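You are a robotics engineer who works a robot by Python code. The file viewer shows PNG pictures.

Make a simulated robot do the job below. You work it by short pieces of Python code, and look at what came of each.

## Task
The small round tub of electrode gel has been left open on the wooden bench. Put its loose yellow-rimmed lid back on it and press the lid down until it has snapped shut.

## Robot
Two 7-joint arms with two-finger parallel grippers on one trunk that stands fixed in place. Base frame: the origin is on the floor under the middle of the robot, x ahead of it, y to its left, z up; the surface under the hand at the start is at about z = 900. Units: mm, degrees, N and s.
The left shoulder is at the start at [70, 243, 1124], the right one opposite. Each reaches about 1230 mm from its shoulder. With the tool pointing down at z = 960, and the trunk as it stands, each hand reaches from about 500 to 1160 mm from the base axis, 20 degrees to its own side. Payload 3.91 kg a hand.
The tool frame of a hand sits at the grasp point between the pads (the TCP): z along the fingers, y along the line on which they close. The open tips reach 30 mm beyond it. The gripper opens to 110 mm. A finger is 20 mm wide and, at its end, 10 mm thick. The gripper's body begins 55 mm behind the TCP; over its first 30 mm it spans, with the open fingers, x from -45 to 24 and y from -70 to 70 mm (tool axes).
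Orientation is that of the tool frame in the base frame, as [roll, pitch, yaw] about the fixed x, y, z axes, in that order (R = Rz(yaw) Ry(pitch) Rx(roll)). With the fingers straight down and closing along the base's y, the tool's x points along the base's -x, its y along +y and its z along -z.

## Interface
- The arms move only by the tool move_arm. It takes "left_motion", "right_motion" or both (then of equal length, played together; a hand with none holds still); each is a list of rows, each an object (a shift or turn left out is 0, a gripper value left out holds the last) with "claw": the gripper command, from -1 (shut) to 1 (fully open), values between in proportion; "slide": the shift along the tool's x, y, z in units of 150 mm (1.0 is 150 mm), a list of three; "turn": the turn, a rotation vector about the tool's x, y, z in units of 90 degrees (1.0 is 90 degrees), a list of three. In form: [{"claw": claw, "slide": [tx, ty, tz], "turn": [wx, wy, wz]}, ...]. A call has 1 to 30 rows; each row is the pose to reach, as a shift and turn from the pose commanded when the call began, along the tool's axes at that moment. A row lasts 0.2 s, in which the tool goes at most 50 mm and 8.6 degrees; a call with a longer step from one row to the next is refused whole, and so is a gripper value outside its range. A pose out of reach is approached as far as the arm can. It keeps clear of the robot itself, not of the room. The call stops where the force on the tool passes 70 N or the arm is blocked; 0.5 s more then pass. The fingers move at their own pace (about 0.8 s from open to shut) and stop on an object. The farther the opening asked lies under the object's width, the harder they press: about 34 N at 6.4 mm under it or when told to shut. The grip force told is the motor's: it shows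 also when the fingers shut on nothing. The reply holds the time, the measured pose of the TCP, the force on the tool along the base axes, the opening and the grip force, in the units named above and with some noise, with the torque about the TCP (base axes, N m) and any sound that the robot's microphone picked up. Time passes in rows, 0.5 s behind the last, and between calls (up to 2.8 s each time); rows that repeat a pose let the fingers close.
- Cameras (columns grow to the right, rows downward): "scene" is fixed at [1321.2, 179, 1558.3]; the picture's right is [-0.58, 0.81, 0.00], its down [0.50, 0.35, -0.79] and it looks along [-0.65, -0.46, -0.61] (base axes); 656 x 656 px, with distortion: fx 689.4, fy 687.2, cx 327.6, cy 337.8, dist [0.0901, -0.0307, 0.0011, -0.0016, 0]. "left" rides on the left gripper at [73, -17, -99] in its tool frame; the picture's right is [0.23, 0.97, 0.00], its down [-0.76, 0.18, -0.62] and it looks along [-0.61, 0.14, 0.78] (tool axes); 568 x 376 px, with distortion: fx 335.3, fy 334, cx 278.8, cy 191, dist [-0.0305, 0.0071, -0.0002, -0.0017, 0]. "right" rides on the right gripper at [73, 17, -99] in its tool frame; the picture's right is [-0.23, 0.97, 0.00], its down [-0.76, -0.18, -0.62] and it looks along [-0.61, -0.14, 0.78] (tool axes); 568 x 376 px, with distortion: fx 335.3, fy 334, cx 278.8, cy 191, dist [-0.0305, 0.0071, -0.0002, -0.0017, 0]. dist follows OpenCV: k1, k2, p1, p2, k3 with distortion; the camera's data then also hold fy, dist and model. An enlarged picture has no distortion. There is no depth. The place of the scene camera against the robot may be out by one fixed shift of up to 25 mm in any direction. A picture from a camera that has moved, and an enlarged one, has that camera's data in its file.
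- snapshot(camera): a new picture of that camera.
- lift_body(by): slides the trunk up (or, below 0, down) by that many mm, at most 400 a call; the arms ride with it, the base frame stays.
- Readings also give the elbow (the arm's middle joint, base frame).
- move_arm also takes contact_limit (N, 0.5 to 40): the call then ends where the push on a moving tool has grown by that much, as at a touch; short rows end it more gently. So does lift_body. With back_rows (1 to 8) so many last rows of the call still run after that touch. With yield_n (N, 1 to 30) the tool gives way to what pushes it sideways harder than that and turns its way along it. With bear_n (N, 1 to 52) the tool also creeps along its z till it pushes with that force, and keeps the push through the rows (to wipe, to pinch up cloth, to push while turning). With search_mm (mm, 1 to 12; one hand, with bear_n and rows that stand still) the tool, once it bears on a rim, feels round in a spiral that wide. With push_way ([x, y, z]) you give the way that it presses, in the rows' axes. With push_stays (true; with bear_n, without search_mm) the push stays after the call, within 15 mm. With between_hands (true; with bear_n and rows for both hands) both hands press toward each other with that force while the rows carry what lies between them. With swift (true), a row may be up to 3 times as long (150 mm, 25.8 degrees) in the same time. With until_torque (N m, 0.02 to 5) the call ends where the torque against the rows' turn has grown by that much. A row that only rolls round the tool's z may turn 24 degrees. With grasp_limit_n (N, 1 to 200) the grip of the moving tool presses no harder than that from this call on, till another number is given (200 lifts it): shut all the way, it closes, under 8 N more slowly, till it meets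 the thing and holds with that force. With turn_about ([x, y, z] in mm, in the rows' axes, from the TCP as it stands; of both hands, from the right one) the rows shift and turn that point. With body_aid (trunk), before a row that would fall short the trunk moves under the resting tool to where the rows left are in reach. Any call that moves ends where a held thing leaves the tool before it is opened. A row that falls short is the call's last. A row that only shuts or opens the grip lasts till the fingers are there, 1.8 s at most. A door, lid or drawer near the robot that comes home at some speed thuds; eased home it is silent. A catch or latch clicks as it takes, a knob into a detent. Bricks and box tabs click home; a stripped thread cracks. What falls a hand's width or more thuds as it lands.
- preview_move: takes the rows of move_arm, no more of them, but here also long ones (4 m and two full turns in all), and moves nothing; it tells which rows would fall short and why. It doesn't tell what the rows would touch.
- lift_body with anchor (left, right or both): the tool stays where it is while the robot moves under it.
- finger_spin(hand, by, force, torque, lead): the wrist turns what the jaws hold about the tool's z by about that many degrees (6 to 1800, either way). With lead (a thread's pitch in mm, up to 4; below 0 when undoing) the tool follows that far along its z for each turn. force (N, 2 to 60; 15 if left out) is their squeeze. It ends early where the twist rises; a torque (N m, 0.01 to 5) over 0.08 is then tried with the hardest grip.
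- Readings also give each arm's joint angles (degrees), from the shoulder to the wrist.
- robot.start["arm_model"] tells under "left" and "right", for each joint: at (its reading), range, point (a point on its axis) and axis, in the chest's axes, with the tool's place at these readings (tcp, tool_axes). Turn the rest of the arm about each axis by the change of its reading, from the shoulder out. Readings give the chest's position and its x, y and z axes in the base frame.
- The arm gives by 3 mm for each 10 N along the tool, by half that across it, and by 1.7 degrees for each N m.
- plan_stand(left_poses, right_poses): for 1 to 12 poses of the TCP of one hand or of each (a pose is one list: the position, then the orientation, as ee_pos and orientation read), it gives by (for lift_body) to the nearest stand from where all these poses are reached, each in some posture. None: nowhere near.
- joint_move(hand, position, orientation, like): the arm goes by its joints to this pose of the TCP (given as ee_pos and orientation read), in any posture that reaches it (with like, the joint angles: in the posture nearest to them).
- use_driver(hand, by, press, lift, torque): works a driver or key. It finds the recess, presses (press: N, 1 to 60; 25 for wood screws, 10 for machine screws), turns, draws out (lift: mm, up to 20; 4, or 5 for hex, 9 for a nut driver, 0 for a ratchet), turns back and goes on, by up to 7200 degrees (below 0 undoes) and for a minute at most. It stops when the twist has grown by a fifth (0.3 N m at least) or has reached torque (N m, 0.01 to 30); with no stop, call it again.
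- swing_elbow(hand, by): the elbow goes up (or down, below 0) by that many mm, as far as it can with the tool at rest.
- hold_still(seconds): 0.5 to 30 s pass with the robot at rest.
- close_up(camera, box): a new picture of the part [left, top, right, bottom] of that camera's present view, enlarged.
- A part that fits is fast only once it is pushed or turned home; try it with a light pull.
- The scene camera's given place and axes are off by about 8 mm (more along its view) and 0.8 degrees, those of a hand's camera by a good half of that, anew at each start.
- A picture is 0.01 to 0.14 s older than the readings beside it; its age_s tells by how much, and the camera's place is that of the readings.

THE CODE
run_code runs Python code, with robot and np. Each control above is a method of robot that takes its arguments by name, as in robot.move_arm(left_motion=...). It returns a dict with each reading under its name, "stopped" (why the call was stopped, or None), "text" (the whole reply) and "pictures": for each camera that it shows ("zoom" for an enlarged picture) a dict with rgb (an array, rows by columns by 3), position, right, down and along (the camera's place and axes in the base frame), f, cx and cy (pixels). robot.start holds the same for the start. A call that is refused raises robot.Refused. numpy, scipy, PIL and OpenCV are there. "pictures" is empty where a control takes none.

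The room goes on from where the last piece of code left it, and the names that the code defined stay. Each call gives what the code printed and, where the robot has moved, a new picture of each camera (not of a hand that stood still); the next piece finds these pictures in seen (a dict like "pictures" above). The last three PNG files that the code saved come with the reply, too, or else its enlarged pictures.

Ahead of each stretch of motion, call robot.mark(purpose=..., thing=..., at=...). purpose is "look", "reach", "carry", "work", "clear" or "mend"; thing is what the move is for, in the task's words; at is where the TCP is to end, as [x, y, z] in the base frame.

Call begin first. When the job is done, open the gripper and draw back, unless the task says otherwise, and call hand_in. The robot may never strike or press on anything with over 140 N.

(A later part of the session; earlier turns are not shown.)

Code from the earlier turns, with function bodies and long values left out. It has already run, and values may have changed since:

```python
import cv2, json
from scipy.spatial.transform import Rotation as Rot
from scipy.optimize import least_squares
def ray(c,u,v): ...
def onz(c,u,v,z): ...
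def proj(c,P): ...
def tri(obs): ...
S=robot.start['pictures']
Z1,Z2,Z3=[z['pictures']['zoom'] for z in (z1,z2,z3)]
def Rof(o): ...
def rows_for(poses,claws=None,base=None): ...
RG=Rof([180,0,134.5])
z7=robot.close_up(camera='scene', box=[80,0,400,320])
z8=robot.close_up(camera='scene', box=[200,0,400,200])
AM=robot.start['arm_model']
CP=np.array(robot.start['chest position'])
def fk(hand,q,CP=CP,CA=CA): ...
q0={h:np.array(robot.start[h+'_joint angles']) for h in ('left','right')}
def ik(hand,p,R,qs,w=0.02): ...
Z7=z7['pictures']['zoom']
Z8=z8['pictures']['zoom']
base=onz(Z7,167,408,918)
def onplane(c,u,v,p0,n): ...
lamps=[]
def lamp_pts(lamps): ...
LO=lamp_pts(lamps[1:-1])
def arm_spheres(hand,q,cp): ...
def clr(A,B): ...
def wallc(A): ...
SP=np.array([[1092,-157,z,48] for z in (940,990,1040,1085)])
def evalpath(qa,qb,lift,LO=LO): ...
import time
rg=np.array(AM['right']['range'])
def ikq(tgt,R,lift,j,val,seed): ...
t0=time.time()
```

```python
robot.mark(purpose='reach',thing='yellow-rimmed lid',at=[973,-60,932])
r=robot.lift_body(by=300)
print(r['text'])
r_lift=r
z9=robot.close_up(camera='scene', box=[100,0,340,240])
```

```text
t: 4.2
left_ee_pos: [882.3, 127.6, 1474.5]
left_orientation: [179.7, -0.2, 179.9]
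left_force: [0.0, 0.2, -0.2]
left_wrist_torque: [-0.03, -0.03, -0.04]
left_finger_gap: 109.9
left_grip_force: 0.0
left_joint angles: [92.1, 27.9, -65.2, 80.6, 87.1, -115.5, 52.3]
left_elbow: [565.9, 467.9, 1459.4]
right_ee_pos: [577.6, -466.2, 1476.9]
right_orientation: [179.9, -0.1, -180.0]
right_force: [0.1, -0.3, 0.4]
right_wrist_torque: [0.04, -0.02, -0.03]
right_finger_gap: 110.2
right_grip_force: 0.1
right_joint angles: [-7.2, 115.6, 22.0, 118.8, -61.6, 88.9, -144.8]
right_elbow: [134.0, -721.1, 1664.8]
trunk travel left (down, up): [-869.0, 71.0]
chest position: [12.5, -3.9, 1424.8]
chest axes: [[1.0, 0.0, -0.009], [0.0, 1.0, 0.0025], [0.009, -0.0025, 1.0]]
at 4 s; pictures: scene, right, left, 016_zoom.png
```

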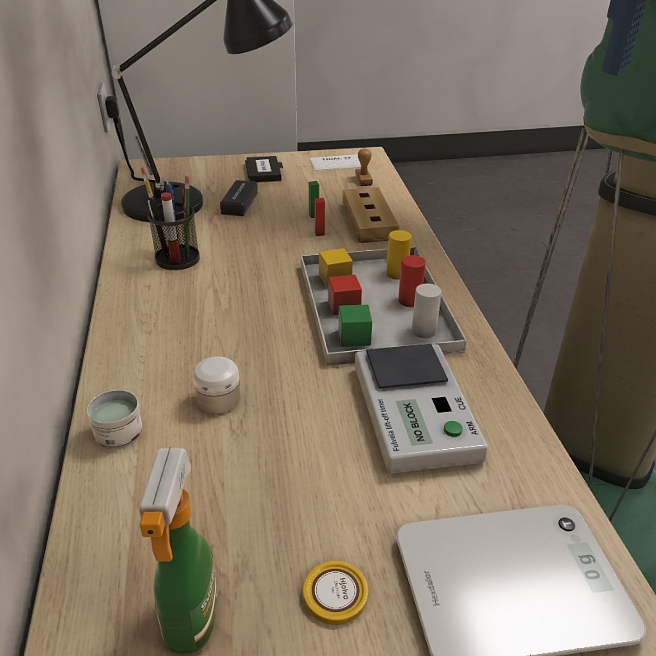

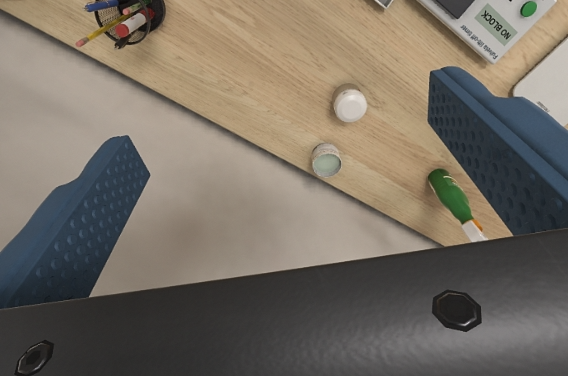

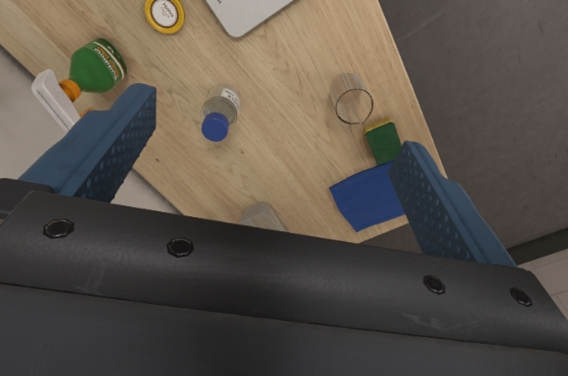

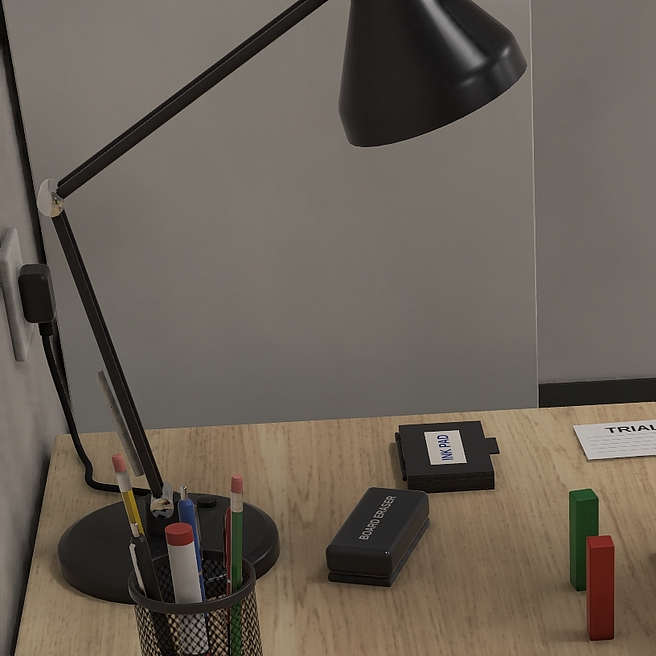

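```python
S1=dict(seen)
ZA=robot.close_up(camera='right', box=[279,129,374,192])['pictures']['zoom']
ZB=robot.close_up(camera='left', box=[118,0,213,63])['pictures']['zoom']
print('water cap',[onz(S1['left'],215,127,z).round() for z in (1000,1040,1080)],'base',onz(S1['left'],224,100,900))
print('spray head',tri([(S1['left'],40,78),(S1['scene'],172,450)]))
print('tub',tri([(S1['right'],327,164),(Z1,283,247)]))
print('lid',tri([(S1['left'],164,13),(Z3,276,191)]))
print('timer',tri([(S1['right'],351,107),(S['right'],392,208)]))
```

```text
water cap [array([1128.,   63., 1000.]), array([1106.,   66., 1040.]), array([1084.,   69., 1080.])] base [1115.74   65.56  900.  ]
spray head (array([1050.53, -184.94, 1098.23]), [0.4, 0.4])
tub (array([ 944.01, -438.14,  933.71]), [3.2, 3.2])
lid (array([972.65, -62.39, 900.65]), [0.4, 0.4])
timer (array([ 802.61, -375.19,  965.14]), [1.3, 1.3])
at 4 s; pictures: 018_zoom.png, 019_zoom.png
```

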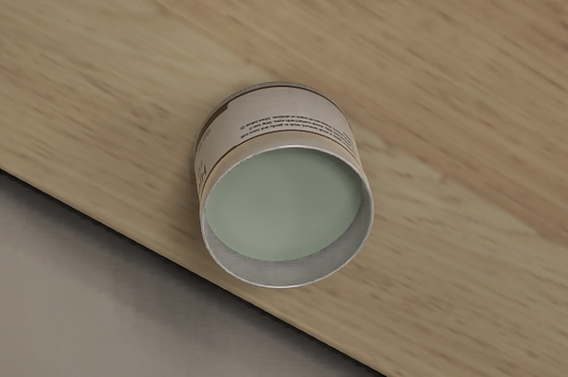

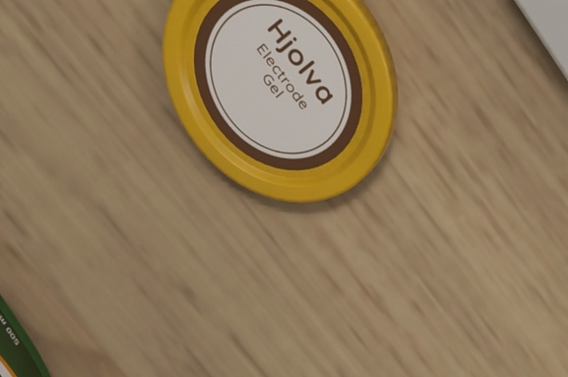

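```python
lift=300
qn=np.array(r['right_joint angles'])
pa=np.array([600,-400,1440.]); pb=np.array([957,-46,1025.])
qa,e1=ikq(pa,Rof([180,0,165]),lift,0,115,[115,70,-92,118,-72,104,-115.])
qb,e2=ikq(pb,RG,lift,2,-105,[95,20,-110,65,-75,75,-90.])
c1=evalpath(qn,qa,lift);c2=evalpath(qa,qb,lift)
print(qa,e1,c1);print(qb,e2,c2)
for t in ([972,-61,930],[945,-435,960]):
    q,e=ikq(np.array(t),RG,lift,2,-100,qb);A=arm_spheres('right',q,CP+[0,0,lift]);print(q.round(),e,fk('right',q,CP+[0,0,lift])[2][3].round(),clr(A,LO),wallc(A))
if c1[0]>55 and c2[0]>55 and c2[2]>50:
    robot.mark(purpose='reach',thing='yellow-rimmed lid',at=[972,-61,930])
    r=robot.joint_move(hand='right',position=pa.tolist(),orientation=[180,0,165],like=qa.tolist())
    print(r['text'])
    qn=np.array(r['right_joint angles']); c2=evalpath(qn,qb,lift); print(c2)
    if r['stopped'] is None and c2[0]>55 and c2[2]>50:
        r=robot.joint_move(hand='right',position=pb.tolist(),orientation=[180,0,134.5],like=qb.tolist())
        print(r['text'])
```

```text
[ 115.     71.75  -94.22  119.46  -73.34  103.02 -115.67] 3.7857760469679505e-13 [  70.  184.  548.  436. -116.  -48.]
[  84.28   16.47 -105.     61.75  -86.96   72.77  -88.96] 7.123432677405134e-13 [ 88. 173.  66. 190. -86.   0.]
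[  76.   14. -100.   52.  -93.   71.  -95.] 8.254497788165351e-13 [ 587. -335. 1285.] 162.88181864478344 246.34136021531896
[  78.   41. -100.   61.  -89.   70. -114.] 3.522892345558415e-13 [ 494. -566. 1323.] -15.804668411887292 -1.7908579779300169
t: 13.3
left_ee_pos: [880.2, 128.0, 1477.1]
left_orientation: [179.7, -0.2, 179.9]
left_force: [-0.5, 0.3, 0.0]
left_wrist_torque: [0.01, 0.03, 0.03]
left_finger_gap: 109.9
left_grip_force: 0.0
left_joint angles: [92.5, 28.2, -65.7, 80.8, 87.6, -115.2, 52.4]
left_elbow: [561.2, 467.4, 1460.9]
right_ee_pos: [599.2, -399.8, 1440.0]
right_orientation: [179.9, -0.1, 165.0]
right_force: [-0.8, 0.1, 0.7]
right_wrist_torque: [0.0, -0.01, 0.0]
right_finger_gap: 110.2
right_grip_force: 0.0
right_joint angles: [111.6, 72.4, -89.0, 121.0, -73.3, 104.7, -114.3]
right_elbow: [255.1, -745.8, 1499.2]
trunk travel left (down, up): [-869.0, 71.0]
chest position: [13.7, -4.2, 1423.9]
chest axes: [[1.0, 0.0, -0.0095], [0.0, 1.0, 0.0023], [0.0095, -0.0023, 1.0]]
[ 78. 174.  67. 188. -83.   0.]
t: 18.1
left_ee_pos: [881.1, 131.4, 1475.8]
left_orientation: [179.8, -0.2, 179.9]
left_force: [0.0, 0.8, 0.8]
left_wrist_torque: [0.01, -0.02, 0.01]
left_finger_gap: 109.9
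left_grip_force: 0.1
left_joint angles: [92.6, 28.2, -65.6, 81.4, 87.7, -115.4, 53.0]
left_elbow: [559.7, 466.9, 1459.9]
right_ee_pos: [957.2, -46.5, 1026.0]
right_orientation: [180.0, -0.1, 134.5]
right_force: [0.2, 0.7, -0.2]
right_wrist_torque: [0.01, 0.01, -0.01]
right_finger_gap: 110.2
right_grip_force: 0.1
right_joint angles: [84.7, 18.1, -104.0, 65.5, -88.6, 73.2, -86.8]
right_elbow: [590.8, -378.7, 1366.9]
trunk travel left (down, up): [-869.0, 71.0]
chest position: [18.7, 1.1, 1424.1]
chest axes: [[0.9999, 0.0001, -0.0126], [-0.0001, 1.0, -0.0008], [0.0126, 0.0008, 0.9999]]
at 18 s; pictures: scene, right, left
```

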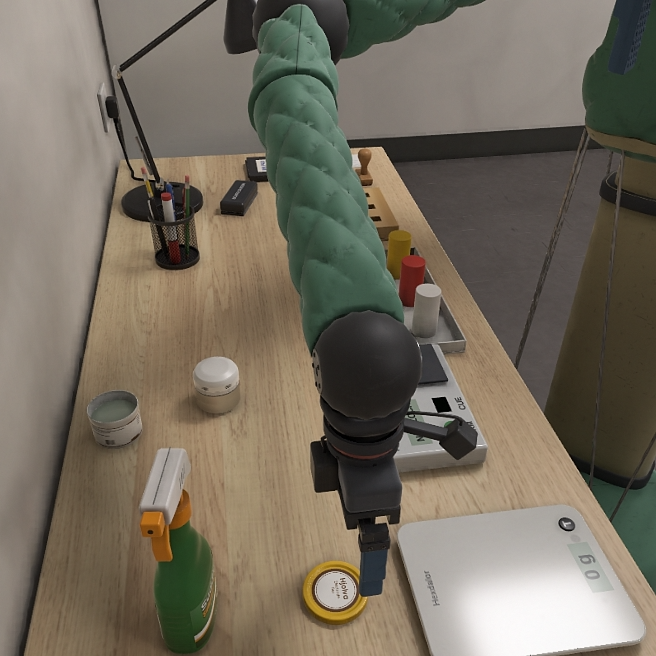

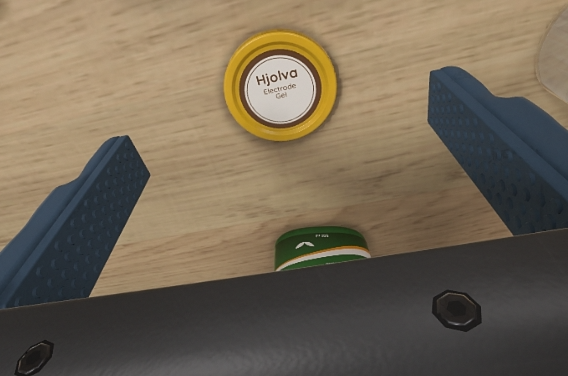

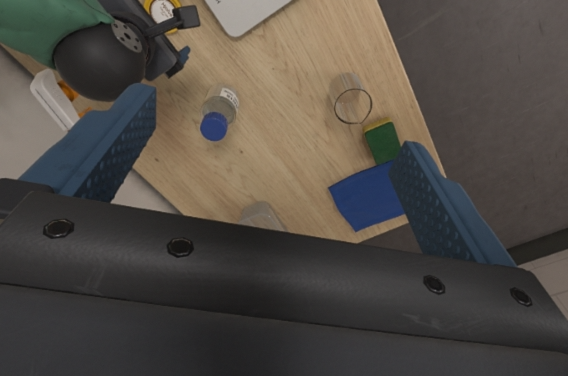

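```python
S2=dict(seen); r2=r
cmd={'p':pb.copy(),'R':RG}
zc=robot.close_up(camera='right', box=[180,18,380,150]); ZC=zc['pictures']['zoom']; print(zc['text'])
ZD=robot.close_up(camera='right', box=[70,120,190,200])['pictures']['zoom']
ZE=robot.close_up(camera='right', box=[400,55,520,135])['pictures']['zoom']
for Z in (ZC,ZD,ZE,S2['right']): print({a:b for a,b in Z.items() if a!='rgb'})
p=np.array(r['right_ee_pos']);R=Rof(r['right_orientation'])
for Z,s in ((ZD,-1),(ZE,1)):
    print(proj(Z,p+R.apply([[10,55*s,30],[-10,55*s,30],[10,65*s,30]])))
```

```text
2.80 times; it has an f, cx and cy of its own
{'position': array([ 916.7,   18.7, 1123.2]), 'right': array([ 0.85,  0.52, -0.  ]), 'down': array([ 0.41, -0.67,  0.62]), 'along': array([ 0.32, -0.53, -0.78]), 'f': 939.2, 'cx': 279.7, 'cy': 491.7, 'age_s': 0.028}
{'position': array([ 916.7,   18.7, 1123.2]), 'right': array([ 0.85,  0.52, -0.  ]), 'down': array([ 0.41, -0.67,  0.62]), 'along': array([ 0.32, -0.53, -0.78]), 'f': 1556.5, 'cx': 978.9, 'cy': 333.9, 'age_s': 0.028}
{'position': array([ 916.7,   18.7, 1123.2]), 'right': array([ 0.85,  0.52, -0.  ]), 'down': array([ 0.41, -0.67,  0.62]), 'along': array([ 0.32, -0.53, -0.78]), 'f': 1524.9, 'cx': -554.4, 'cy': 633.5, 'age_s': 0.028}
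{'position': array([ 916.7,   18.7, 1123.2]), 'right': array([ 0.85,  0.52, -0.  ]), 'down': array([ 0.41, -0.67,  0.62]), 'along': array([ 0.32, -0.53, -0.78]), 'f': 335.3, 'cx': 278.8, 'cy': 191.0, 'fy': 334.0, 'dist': array([-0.03,  0.01, -0.  , -0.  ,  0.  ]), 'model': 'radial', 'age_s': 0.028}
[[401.21 154.97]
 [488.52 315.5 ]
 [305.78 174.96]]
[[ 38.34 215.47]
 [ 36.18 409.75]
 [157.16 190.58]]
at 18 s; pictures: 023_zoom.png, 024_zoom.png, 025_zoom.png
```

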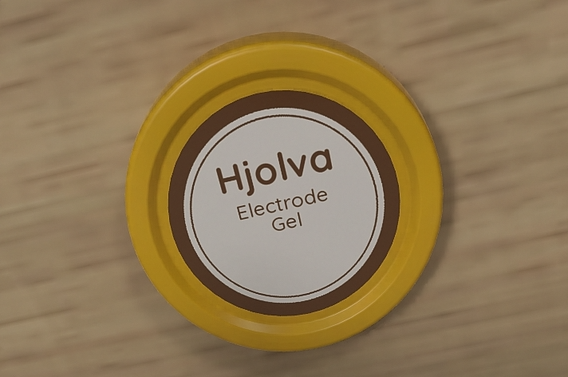

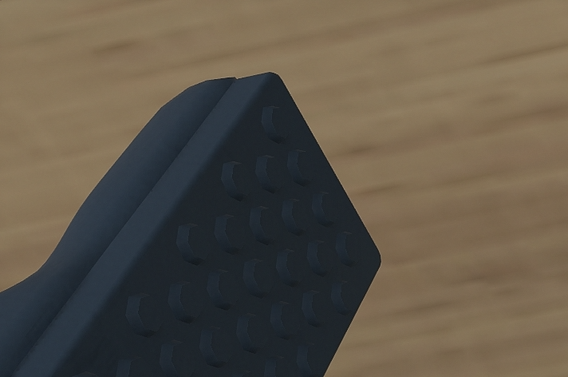

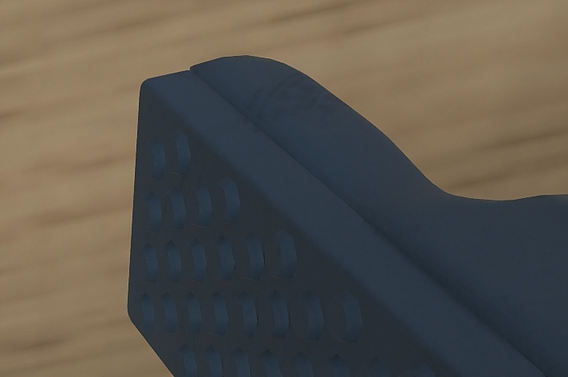

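```python
def tool_cam(c,rd,hand='right'):
    p=np.array(rd[hand+'_ee_pos']);R=Rof(rd[hand+'_orientation']); d=dict(c)
    d['position']=R.inv().apply(c['position']-p)
    for k in ('right','down','along'): d[k]=R.inv().apply(c[k])
    return d
TD,TE=tool_cam(ZD,r2),tool_cam(ZE,r2)
print(TD['position'],TD['right'],TD['down'],TD['along'])
for c,u,v,y in ((TD,276,70,-55),(TD,383,262,-55),(TE,141,80,55),(TE,127,315,55)):
    print(onplane(c,u,v,np.array([0,y,0]),np.array([0,1,0])), onz(c,u,v,30))
from scipy import ndimage as ndi
def white_contour(Z,seed):
    im=Z['rgb'].astype(float); b=ndi.gaussian_filter(im[...,2],0.8)
    hi=np.percentile(b[seed[1]-15:seed[1]+15,seed[0]-15:seed[0]+15],80); lo=np.percentile(b,5)
    m=b>(hi+35)/2
    lab,n=ndi.label(ndi.binary_closing(m,iterations=3)); mm=ndi.binary_fill_holes(lab==lab[seed[1],seed[0]])
    cs,_=cv2.findContours(mm.astype(np.uint8),cv2.RETR_EXTERNAL,cv2.CHAIN_APPROX_NONE)
    c=max(cs,key=len)[:,0,:].astype(float)
    h,w=mm.shape
    return c[(c[:,0]>5)&(c[:,1]>5)&(c[:,0]<w-6)&(c[:,1]<h-6)]
def circ_on(Z,pts,z):
    P=np.array([onz(Z,u,v,z)[:2] for u,v in pts])
    s=least_squares(lambda x:np.linalg.norm(P-x[:2],axis=1)-x[2],np.r_[P.mean(0),25],loss='soft_l1',f_scale=0.2)
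    return s.x,float(np.std(s.fun))
LC={}
for n,Z,seed in (('scene',Z2,(260,300)),('left0',Z3,(240,200)),('left1',ZB,(245,100)),('right2',ZC,(285,260))):
    c=white_contour(Z,seed);LC[n]=(Z,c)
    for z in (895,900,905,910): print(n,z,*circ_on(Z,c[::3],z))
```

```text
[ 75.06  16.81 -97.07] [-0.23  0.97 -0.  ] [-0.76 -0.18 -0.62] [-0.61 -0.14  0.78]
[ 25.89 -55.    18.6 ] [ 21.04 -62.08  30.  ]
[  5.96 -55.    17.98] [ -1.26 -62.5   30.  ]
[29.85 55.    7.61] [20.18 63.17 30.  ]
[11.64 55.    7.96] [-1.67 63.01 30.  ]
scene 895 [972.26 -59.59  21.87] 0.0982543481281035
scene 900 [974.89 -57.8   21.71] 0.09751357288298583
scene 905 [977.52 -56.    21.54] 0.0967728007807936
scene 910 [980.15 -54.2   21.38] 0.09603203175534934
left0 895 [975.68 -65.34  22.54] 0.09239138939474113
left0 900 [973.49 -63.03  22.25] 0.09117920234841635
left0 905 [971.3  -60.72  21.95] 0.08996704487567042
left0 910 [969.11 -58.41  21.66] 0.08875491663633787
left1 895 [974.29 -62.84  22.29] 0.09188340041866132
left1 900 [973.07 -61.56  22.12] 0.09120712435269715
left1 905 [971.85 -60.28  21.96] 0.09053085005140203
left1 910 [970.63 -59.01  21.79] 0.08985457750312573
right2 895 [965.38 -59.11  25.03] 0.07097138835552853
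right2 900 [964.32 -57.4   24.48] 0.06941622908799878
right2 905 [963.25 -55.7   23.93] 0.06786108100581432
right2 910 [962.18 -53.99  23.38] 0.0663059437331739
at 18 s; pictures: none, as the robot has not moved
```

```python
ZF=robot.close_up(camera='right', box=[0,130,270,310])['pictures']['zoom']
ZG=robot.close_up(camera='right', box=[298,60,568,240])['pictures']['zoom']
ZH=robot.close_up(camera='right', box=[60,60,530,371])['pictures']['zoom']
def edge_pts(Z,a,b,n=30,hw=6,ch=None):
    im=Z['rgb'].astype(float); g=im[...,0] if ch is None else ch(im)
    a=np.array(a,float);b=np.array(b,float);d=(b-a)/np.linalg.norm(b-a);nn=np.array([-d[1],d[0]]);out=[]
    ts=np.arange(-hw,hw+.01,.25)
    for s in np.linspace(0,1,n):
        c=a+(b-a)*s
        pr=np.mean([ndi.map_coordinates(g,[(c+k*d)[1]+ts*nn[1],(c+k*d)[0]+ts*nn[0]],order=1,mode='nearest') for k in (-1,0,1)],0)
        gr=np.abs(ndi.gaussian_filter1d(pr,3,order=1));out.append(c+nn*ts[np.argmax(gr)])
    return np.array(out)
def yellow_contour(Z):
    im=Z['rgb'].astype(float); sat=ndi.gaussian_filter((im[...,0]-im[...,2])/(im[...,0]+5),0.8)
    m=(sat>0.66); lab,n=ndi.label(m); k=np.argmax(np.bincount(lab.ravel())[1:])+1
    mm=ndi.binary_fill_holes(lab==k); cs,_=cv2.findContours(mm.astype(np.uint8),cv2.RETR_EXTERNAL,cv2.CHAIN_APPROX_NONE)
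    return max(cs,key=len)[:,0,:].astype(float)
for n,z in (('scene',892.5),('right2',923),('left0',905)):
    Z,c=LC[n]; x,_=circ_on(Z,c[::3],z); yc=yellow_contour(Z)[::4]
    rays=[ray(Z,u,v) for u,v in yc]; p0=rays[0][0]; D=np.array([d for _,d in rays])
    def f(w):
        Rr,zt,zb=w; zs=np.linspace(zb,zt,40); rr=Rr-np.where(zs>zt-1.5,1.5-np.sqrt(np.clip(1.5**2-(zs-zt+1.5)**2,0,9)),0)
        P=p0[None,None,:2]+D[:,None,:2]*((z+zs[None,:]-p0[2])/D[:,None,2])[...,None]
        return (np.linalg.norm(P-x[:2],axis=2)-rr).min(1)
    s=least_squares(f,[34.6,3,-7],loss='soft_l1',f_scale=.2); print(n,x,'R,top,bottom rel label',s.x,np.std(s.fun))
```

```text
scene [970.94 -60.49  21.95] R,top,bottom rel label [34.61  1.24 -7.25] 0.29036959353994674
right2 [959.41 -49.56  21.96] R,top,bottom rel label [34.54  1.45 -3.52] 0.0928793755473175
left0 [971.3  -60.72  21.95] R,top,bottom rel label [34.27  1.77 -7.24] 0.24672772339027507
at 18 s; pictures: 026_zoom.png, 027_zoom.png, 028_zoom.png
```

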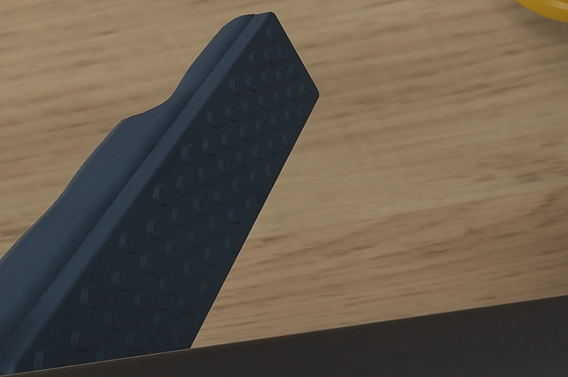

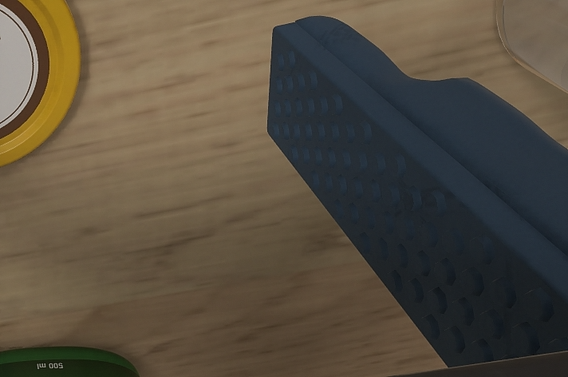

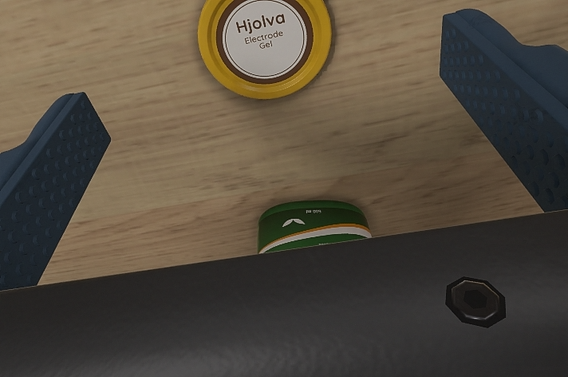

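```python
NOM=tool_cam(S2['right'],r2)
def corr(c,x):
    # c: camera in tool frame; x: shift and small turn in tool axes
    d=dict(c); Q=Rot.from_rotvec(x[3:6],degrees=True)
    d['position']=NOM['position']+x[:3]
    for k in ('right','down','along'): d[k]=Q.apply(NOM[k])
    return d
def world(c,rd,hand='right'):
    p=np.array(rd[hand+'_ee_pos']);R=Rof(rd[hand+'_orientation']); d=dict(c)
    d['position']=p+R.apply(c['position'])
    for k in ('right','down','along'): d[k]=R.apply(c[k])
    return d
g=55.1
lines=[(ZD,edge_pts(ZD,(286,87),(376,249),12),[0,-g,30],[1,0,0]),
(ZF,edge_pts(ZF,(315,104),(194,342),20),[-10,-g,0],[0,0,1]),
(ZE,edge_pts(ZE,(140,94),(128,303),12),[0,g,30],[1,0,0]),
(ZG,edge_pts(ZG,(273,141),(443,360),20),[-10,g,0],[0,0,1]),
(ZD,edge_pts(ZD,(243,77),(266,73),6),[10,0,30],[0,1,0]),
(ZE,edge_pts(ZE,(153,78),(184,71),6),[10,0,30],[0,1,0])]
be=np.r_[edge_pts(ZH,(50,284),(245,255),15),edge_pts(ZH,(385,235),(530,214),15)]
def fres(x):
    out=[]
    for Z,pts,p0,dv in lines:
        c=corr(Z,x); n=np.cross(np.array(p0)-c['position'],dv); n/=np.linalg.norm(n)
        out+= [ray(c,u,v)[1]@n*120 for u,v in pts]
    c=corr(ZH,x); D=np.array([ray(c,u,v)[1] for u,v in be]); a=np.arctan2(D[:,0],D[:,2]); out+=list((a-a.mean())*120)
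    return np.array(out)
s=least_squares(fres,[-17,-2,15,0,0,0],loss='soft_l1',f_scale=.1); XC=s.x; print(XC,np.std(s.fun))
s0=least_squares(lambda t:fres(np.r_[t,0,0,0]),[-17,-2,15]); X0=np.r_[s0.x,0,0,0]; print(X0,np.std(s0.fun))
for X in (XC,X0):
    W=world(corr(ZC,X),r2)
    for z in (905,907,909): print(z,circ_on(W,LC['right2'][1][::3],z))
    print('timer',tri([(world(corr(S1['right'],X),r_lift),351,107),(world(corr(S['right'],X),robot.start),392,208)]))
for rd,c in ((robot.start,S['right']),(r_lift,S1['right']),(r2,S2['right'])):
    t=tool_cam(c,rd); print(t['position'],t['along']*100)
for rd,c in ((robot.start,S['left']),(r_lift,S1['left'])):
    t=tool_cam(c,rd,'left'); print(t['position'],[onz(t,u,v,30) for u,v in ((156,87),(156,127),(407,141),(388,175))])
```

```text
[-19.21  -3.29  14.22  -0.17   1.04  -0.51] 0.11565392577070223
[-17.91  -2.22  15.75   0.     0.     0.  ] 0.2694025664347958
905 (array([969.42, -62.87,  22.13]), 0.07374950755694128)
907 (array([969.01, -62.23,  21.91]), 0.07302614431285825)
909 (array([968.6 , -61.58,  21.69]), 0.07230278473638291)
timer (array([ 808.65, -374.4 ,  950.29]), [0.8, 0.8])
905 (array([970.84, -64.63,  22.2 ]), 0.06295297959192808)
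907 (array([970.42, -63.95,  21.98]), 0.0623309362215167)
909 (array([969.99, -63.26,  21.76]), 0.061708894364314655)
timer (array([ 823.86, -375.41,  943.54]), [0.3, 0.3])
[ 73.1  17.2 -99. ] [-60.6  -14.14  78.28]
[ 74.07  15.77 -99.44] [-60.56 -14.29  78.29]
[ 75.06  16.81 -97.07] [-60.83 -14.09  78.11]
[  71.24  -17.87 -100.14] [array([ 10.73, -54.41,  30.  ]), array([ -7.58, -54.26,  30.  ]), array([10.95, 54.64, 30.  ]), array([-8.41, 54.3 , 30.  ])]
[ 73.92 -16.51 -99.73] [array([ 13.61, -52.93,  30.  ]), array([ -4.64, -52.78,  30.  ]), array([13.89, 55.75, 30.  ]), array([-5.4 , 55.42, 30.  ])]
at 18 s; pictures: none, as the robot has not moved
```

```python
N0=tool_cam(S['right'],robot.start); N0['position']=np.array([73,17,-99.])
def axes(c): return np.array([c['right'],c['down'],c['along']]).T
def pose_from_cam(c):
    R=Rot.from_matrix(axes(c)@axes(N0).T); return c['position']-R.apply(N0['position']),R
NOM=N0
s=least_squares(fres,[-17,-2,15,0,0,0],loss='soft_l1',f_scale=.1); XC=s.x; print(XC,np.std(s.fun))
s0=least_squares(lambda t:fres(np.r_[t,0,0,0]),[-17,-2,15]); X0=np.r_[s0.x,0,0,0]; print(X0,np.std(s0.fun))
def WC(c,X):
    p,R=pose_from_cam(c); return world(corr(c,X),{'right_ee_pos':p,'right_orientation':R.as_euler('xyz',degrees=True)})
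sn=robot.snapshot(camera='right'); print(sn.keys(),sn['text'])
for c in (ZC,ZH,sn['pictures']['right']):
    p,R=pose_from_cam(c); print(p,R.as_euler('xyz',degrees=True))
for X in (XC,X0):
    for z in (905,907): print(z,circ_on(WC(ZC,X),LC['right2'][1][::3],z))
def ell_ridge(Z,pts,hw=5,n=72,sign=1):
    e=cv2.fitEllipse(np.array(pts,np.float32)); (cx,cy),(a,b),an=e; an=np.radians(an); gi=Z['rgb'].astype(float).mean(2); out=[]
    for t in np.linspace(0,2*np.pi,n,endpoint=False):
        M=np.array([[np.cos(an),-np.sin(an)],[np.sin(an),np.cos(an)]])
        c=np.array([cx,cy])+M@[a/2*np.cos(t),b/2*np.sin(t)]; nn=M@[b*np.cos(t),a*np.sin(t)];nn/=np.linalg.norm(nn)
        ts=np.arange(-hw,hw+.01,.25); pr=ndi.gaussian_filter1d(ndi.map_coordinates(gi,[c[1]+ts*nn[1],c[0]+ts*nn[0]],order=1),4,order=2,mode='nearest')
        out.append(c+nn*ts[np.argmin(sign*pr)])
    return np.array(out)
rimS=ell_ridge(Z1,[(136,270),(165,207),(230,166),(310,151),(390,168),(429,225),(402,284),(330,329),(240,344),(165,323)])
rimA=ell_ridge(ZA,[(202,217),(225,168),(290,147),(350,168),(373,215),(345,268),(280,286),(225,266)])
for z in (925,930,935): print('scene',z,circ_on(Z1,rimS,z))
for X in (XC,X0):
    for z in (935,940,945): print('right',z,circ_on(WC(ZA,X),rimA,z))
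for z in (930,):
    x,_=circ_on(Z1,rimS,z)
    for zb in (884,886,888,890,892): print(zb,[round(np.linalg.norm(onz(Z1,u,v,zb)[:2]-x[:2]),1) for u,v in ((290,501),(350,491),(400,470),(240,495))])
```

```text
[-17.14  -3.48  16.15  -0.2    0.87  -0.52] 0.11549239878945208
[-16.1   -2.34  17.48   0.     0.     0.  ] 0.2458591853935031
dict_keys(['stopped', 'text', 'taken', 'pictures']) taken
[ 955.86  -45.32 1024.27] [179.97   0.06 134.5 ]
[ 955.86  -45.32 1024.27] [179.97   0.06 134.5 ]
[ 955.86  -45.32 1024.27] [179.97   0.06 134.5 ]
905 (array([968.03, -61.37,  21.96]), 0.06857686036386153)
907 (array([967.61, -60.72,  21.74]), 0.06789800943824299)
905 (array([969.15, -62.88,  22.01]), 0.062496651306784196)
907 (array([968.72, -62.2 ,  21.79]), 0.06187393603346659)
scene 925 (array([ 937.02, -443.94,   31.58]), 0.24163017840162684)
scene 930 (array([ 940.05, -439.02,   31.33]), 0.23969944089981823)
scene 935 (array([ 943.09, -434.11,   31.08]), 0.23776909354695075)
right 935 (array([ 941.6 , -438.54,   31.55]), 0.4185097000619452)
right 940 (array([ 938.24, -438.66,   31.29]), 0.41514997912619045)
right 945 (array([ 934.87, -438.79,   31.04]), 0.4117900770474729)
right 935 (array([ 953.69, -443.38,   31.98]), 0.37187512015911567)
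right 940 (array([ 950.21, -443.46,   31.72]), 0.36887028874415756)
right 945 (array([ 946.74, -443.54,   31.47]), 0.36586533375686636)
884 [np.float64(33.9), np.float64(33.8), np.float64(33.9), np.float64(33.7)]
886 [np.float64(35.8), np.float64(35.9), np.float64(35.9), np.float64(35.2)]
888 [np.float64(37.7), np.float64(37.9), np.float64(37.8), np.float64(36.8)]
890 [np.float64(39.7), np.float64(40.0), np.float64(39.7), np.float64(38.5)]
892 [np.float64(41.6), np.float64(42.0), np.float64(41.7), np.float64(40.2)]
at 18 s; pictures: none, as the robot has not moved
```

```python
from scipy.interpolate import CubicSpline
from scipy.spatial.transform import Slerp
state={'claw':1.0}
def claw_of(mm): return mm/55-1
def brief(r):
    print('stopped:',r['stopped']); print('\n'.join(l for l in r['text'].split('\n') if not l.startswith(('left','chest','trunk'))))
def path_rows(way,R=None,n=6,gap=None,ease=True):
    pts=np.array([cmd['p']]+[np.array(w,float) for w in way]); R=R or cmd['R']
    L=np.r_[0,np.cumsum(np.linalg.norm(np.diff(pts,axis=0),axis=1)+1e-6)]; cs=CubicSpline(L/L[-1],pts,bc_type='natural')
    t=np.arange(1,n+1)/n; s=(0.3*t+0.7*(1-np.cos(np.pi*t))/2) if ease else t; s=np.clip(s,0,1)
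    sl=Slerp([0,1],Rot.concatenate([cmd['R'],R]))
    poses=[(cs(x),sl(x)) for x in s]
    claws=None if gap is None else [state['claw']+(claw_of(gap)-state['claw'])*min(1,x*1.3) for x in t]
    return rows_for(poses,claws),poses
def go(way,R=None,n=6,gap=None,ease=True,**kw):
    rows,poses=path_rows(way,R,n,gap,ease)
    r=robot.move_arm(right_motion=rows,**kw)
    if gap is not None: state['claw']=claw_of(gap)
    if r['stopped'] is None: cmd['p'],cmd['R']=poses[-1]
    else: cmd['p'],cmd['R']=np.array(r['right_ee_pos']),Rof(r['right_orientation'])
    brief(r); return r
robot.mark(purpose='reach',thing='yellow-rimmed lid',at=[968.7,-62,930])
r=go([[968.7,-62,948]],n=6,gap=88)
r3=r
```

```text
stopped: None
t: 19.9
right_ee_pos: [968.4, -63.5, 949.1]
right_orientation: [-180.0, -0.4, 134.5]
right_force: [0.5, 0.0, -0.3]
right_wrist_torque: [0.0, 0.0, 0.0]
right_finger_gap: 87.7
right_grip_force: 0.1
right_joint angles: [79.8, 16.5, -104.6, 58.8, -89.7, 69.5, -91.1]
right_elbow: [588.2, -361.6, 1320.9]
right joints allow a turn about the tool's z of: [260.0, -70.0]
at 20 s; pictures: scene, right
```

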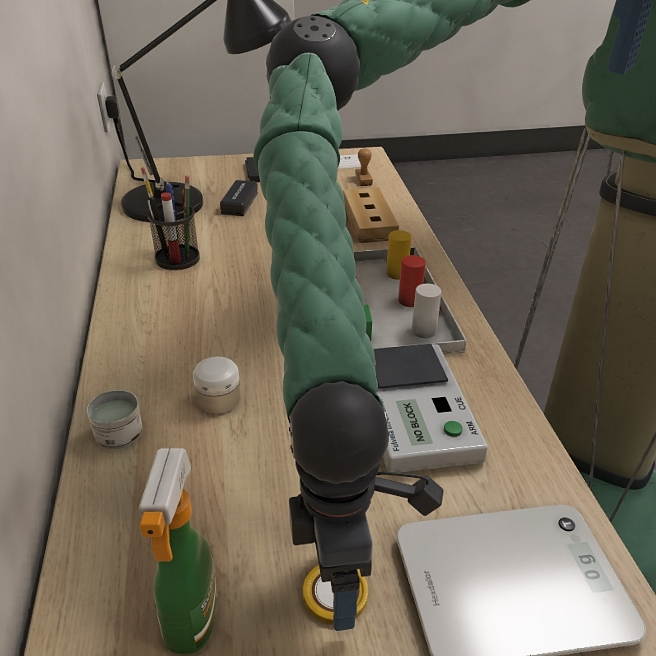

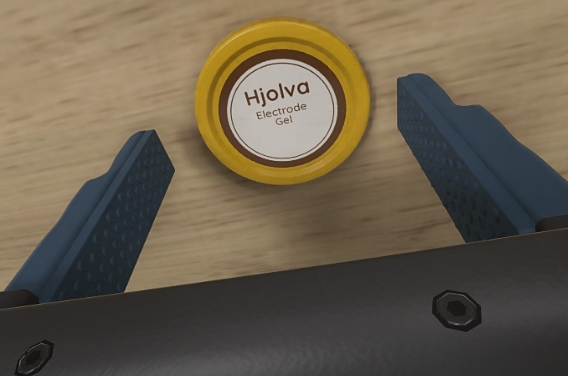

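```python
S3=dict(seen)
ZI=robot.close_up(camera='right', box=[130,40,455,255])['pictures']['zoom']
ZJ=robot.close_up(camera='scene', box=[265,516,405,656])['pictures']['zoom']
p,R=pose_from_cam(ZI); print(p,R.as_euler('xyz',degrees=True))
```

```text
[965.89 -63.56 948.  ] [-179.98   -0.17  134.56]
at 20 s; pictures: 032_zoom.png, 033_zoom.png
```

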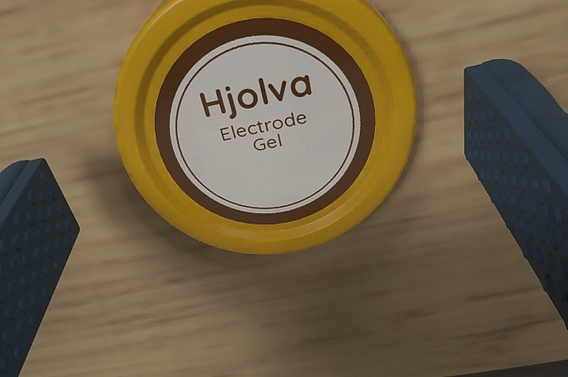

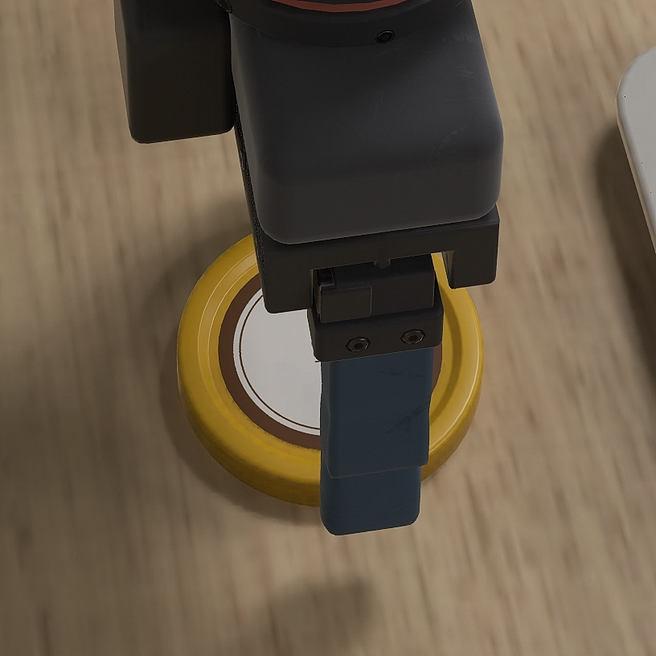

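```python
cI=white_contour(ZI,(265,180))
def fit_r(c,pts,Rr,z0):
    from scipy.optimize import brentq
    z=brentq(lambda z:circ_on(c,pts,z)[0][2]-Rr,z0-30,z0+30); x,sd=circ_on(c,pts,z); return np.r_[x[:2],z],sd
for X in (XC,X0):
    print('tool',fit_r(corr(ZI,X),cI[::4],21.95,42),'world',fit_r(WC(ZI,X),cI[::4],21.95,905),fit_r(WC(ZC,X),LC['right2'][1][::4],21.95,905))
    print([onz(corr(ZI,X),u,v,30) for u,v in ((45,158),(80,229),(464,66),(465,155))])
# scene check: outer face of near finger tip
lidS=np.array([970.94,-60.49,892.5]); ty=RG.apply([0,1,0])
for u,v in ((371,531),(322,520),(420,512)):
    P=onplane(ZJ,u,v,lidS+ty*52,ty); print(RG.inv().apply(P-lidS))
```

```text
tool (array([-0.67,  2.17, 42.41]), 0.07600036291355977) world (array([967.82, -62.46, 905.5 ]), 0.08150714985697108) (array([968.02, -61.36, 905.08]), 0.06250805394919198)
[array([  9.49, -44.25,  30.  ]), array([ -9.44, -44.29,  30.  ]), array([10.14, 44.26, 30.  ]), array([-9.47, 44.36, 30.  ])]
tool (array([-1.25,  2.38, 42.36]), 0.07125657983246345) world (array([968.38, -62.73, 905.54]), 0.06901720765960141) (array([969.03, -62.7 , 905.61]), 0.06136158803652175)
[array([  9.53, -43.71,  30.  ]), array([ -9.5 , -44.08,  30.  ]), array([ 9.51, 44.39, 30.  ]), array([-10.15,  44.4 ,  30.  ])]
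[  0.11  52.   -11.95]
[-10.54  52.   -19.21]
[ 10.64  52.   -16.6 ]
at 20 s; pictures: none, as the robot has not moved
```

```python
tg=cmd['p']+cmd['R'].apply([-0.6,2.0,18.2])
robot.mark(purpose='reach',thing='yellow-rimmed lid',at=tg.tolist())
rows,poses=path_rows([tg],n=4,gap=80)
rows.append(dict(rows[-1])); rows[-1]['claw']=-1.0
r=robot.move_arm(right_motion=rows); brief(r); state['claw']=-1.0; cmd['p']=tg; r4=r
ZK=robot.close_up(camera='right', box=[125,15,450,230])['pictures']['zoom']
ZL=robot.close_up(camera='scene', box=[280,540,390,650])['pictures']['zoom']
cK=white_contour(ZK,(285,260))
for X in (XC,X0): print('tool',fit_r(corr(ZK,X),cK[::4],21.95,25),'world',fit_r(WC(ZK,X),cK[::4],21.95,905))
print(pose_from_cam(ZK)[0],pose_from_cam(ZK)[1].as_euler('xyz',degrees=True),cmd['p'])
```

```text
stopped: None
t: 21.9
right_ee_pos: [969.9, -61.4, 930.9]
right_orientation: [-179.6, 0.0, 134.7]
right_force: [-1.2, -0.4, 1.4]
right_wrist_torque: [0.01, 0.01, 0.02]
right_finger_gap: 71.3
right_grip_force: 34.0
right_joint angles: [78.6, 15.4, -104.8, 56.8, -90.1, 68.8, -91.7]
right_elbow: [590.4, -352.8, 1308.8]
right joints allow a turn about the tool's z of: [260.0, -70.0]
tool (array([-1.26, -0.29, 24.56]), 0.09774887579545362) world (array([969.7 , -62.92, 906.44]), 0.09463064722314755)
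tool (array([-1.51,  0.01, 24.48]), 0.06048441488412532) world (array([970.08, -62.89, 906.52]), 0.06444179670204775)
[969.13 -61.73 930.94] [-179.68    0.03  134.62] [970.55 -61.03 929.8 ]
at 22 s; pictures: scene, right, 035_zoom.png, 036_zoom.png
```

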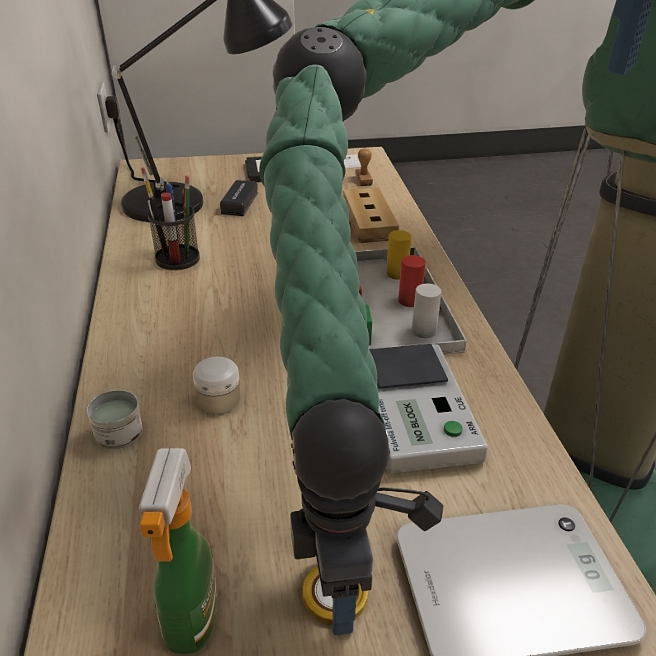

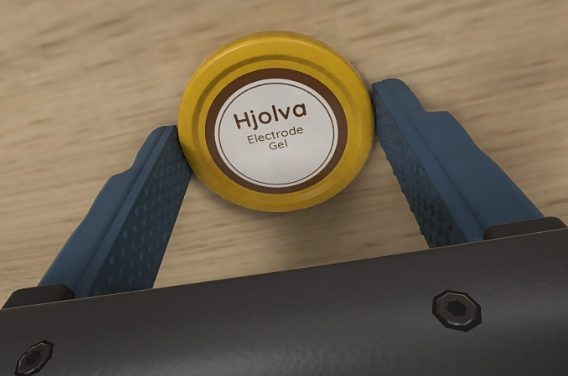

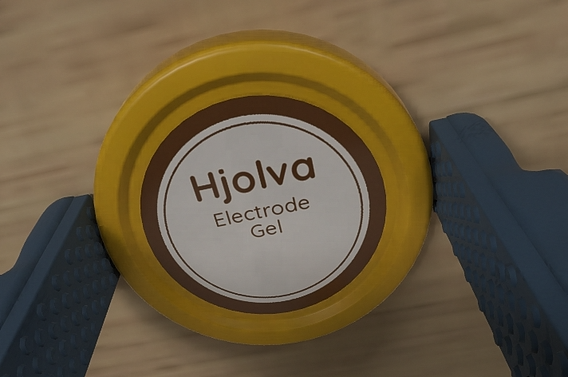

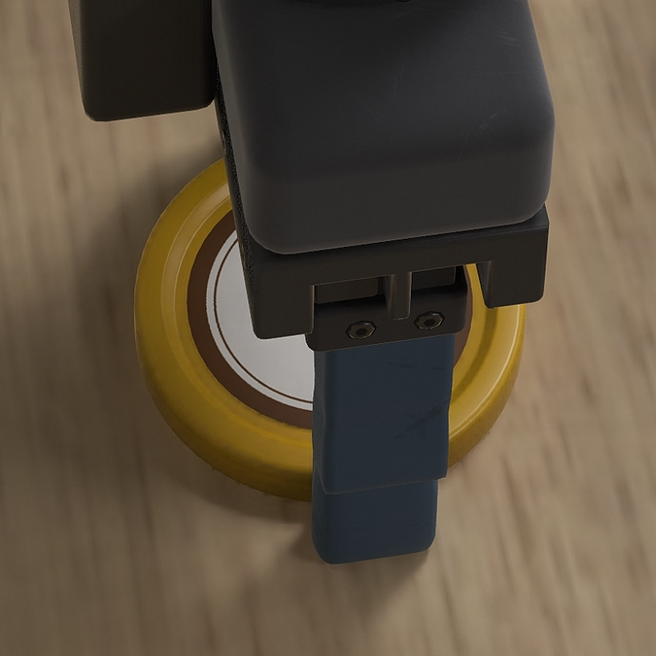

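```python
way=[[964,-72,980],[925,-185,1020],[893,-351,1016]]
rows,poses=path_rows(way,n=14)
print(np.array([p for p,_ in poses]).round())
pv=robot.preview_move(right_motion=rows); print(pv['text'])
if 'fall short' not in pv['text']:
    robot.mark(purpose='carry',thing='yellow-rimmed lid',at=[945,-440,974])
    r=go(way,n=14); r5=r
    ZM=robot.close_up(camera='right', box=[195,180,365,292])['pictures']['zoom']
    ZN=robot.close_up(camera='right', box=[125,15,450,230])['pictures']['zoom']
    ZO=robot.close_up(camera='scene', box=[70,320,250,500])['pictures']['zoom']
    cN=white_contour(ZN,(285,260))
    for X in (XC,X0): print('tool',fit_r(corr(ZN,X),cN[::4],21.95,25))
```

```text
[[ 970.  -62.  941.]
 [ 968.  -65.  958.]
 [ 965.  -71.  978.]
 [ 958.  -85.  996.]
 [ 949. -110. 1009.]
 [ 938. -143. 1017.]
 [ 926. -180. 1020.]
 [ 917. -217. 1021.]
 [ 909. -250. 1021.]
 [ 904. -280. 1020.]
 [ 900. -305. 1019.]
 [ 897. -326. 1018.]
 [ 894. -341. 1017.]
 [ 893. -351. 1016.]]
every row is in reach
stopped: None
t: 25.7
right_ee_pos: [892.9, -350.7, 1016.5]
right_orientation: [-179.7, 0.0, 134.7]
right_force: [0.2, -0.7, -0.2]
right_wrist_torque: [-0.04, -0.02, 0.03]
right_finger_gap: 71.3
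right_grip_force: 33.7
right_joint angles: [85.5, 44.7, -105.7, 80.5, -90.6, 70.6, -98.3]
right_elbow: [478.0, -599.1, 1386.8]
right joints allow a turn about the tool's z of: [270.0, -70.0]
tool (array([-1.28, -0.27, 24.49]), 0.08393993944635997)
tool (array([-1.53,  0.02, 24.41]), 0.06486476910946752)
at 26 s; pictures: scene, right, 040_zoom.png, 041_zoom.png, 042_zoom.png
```

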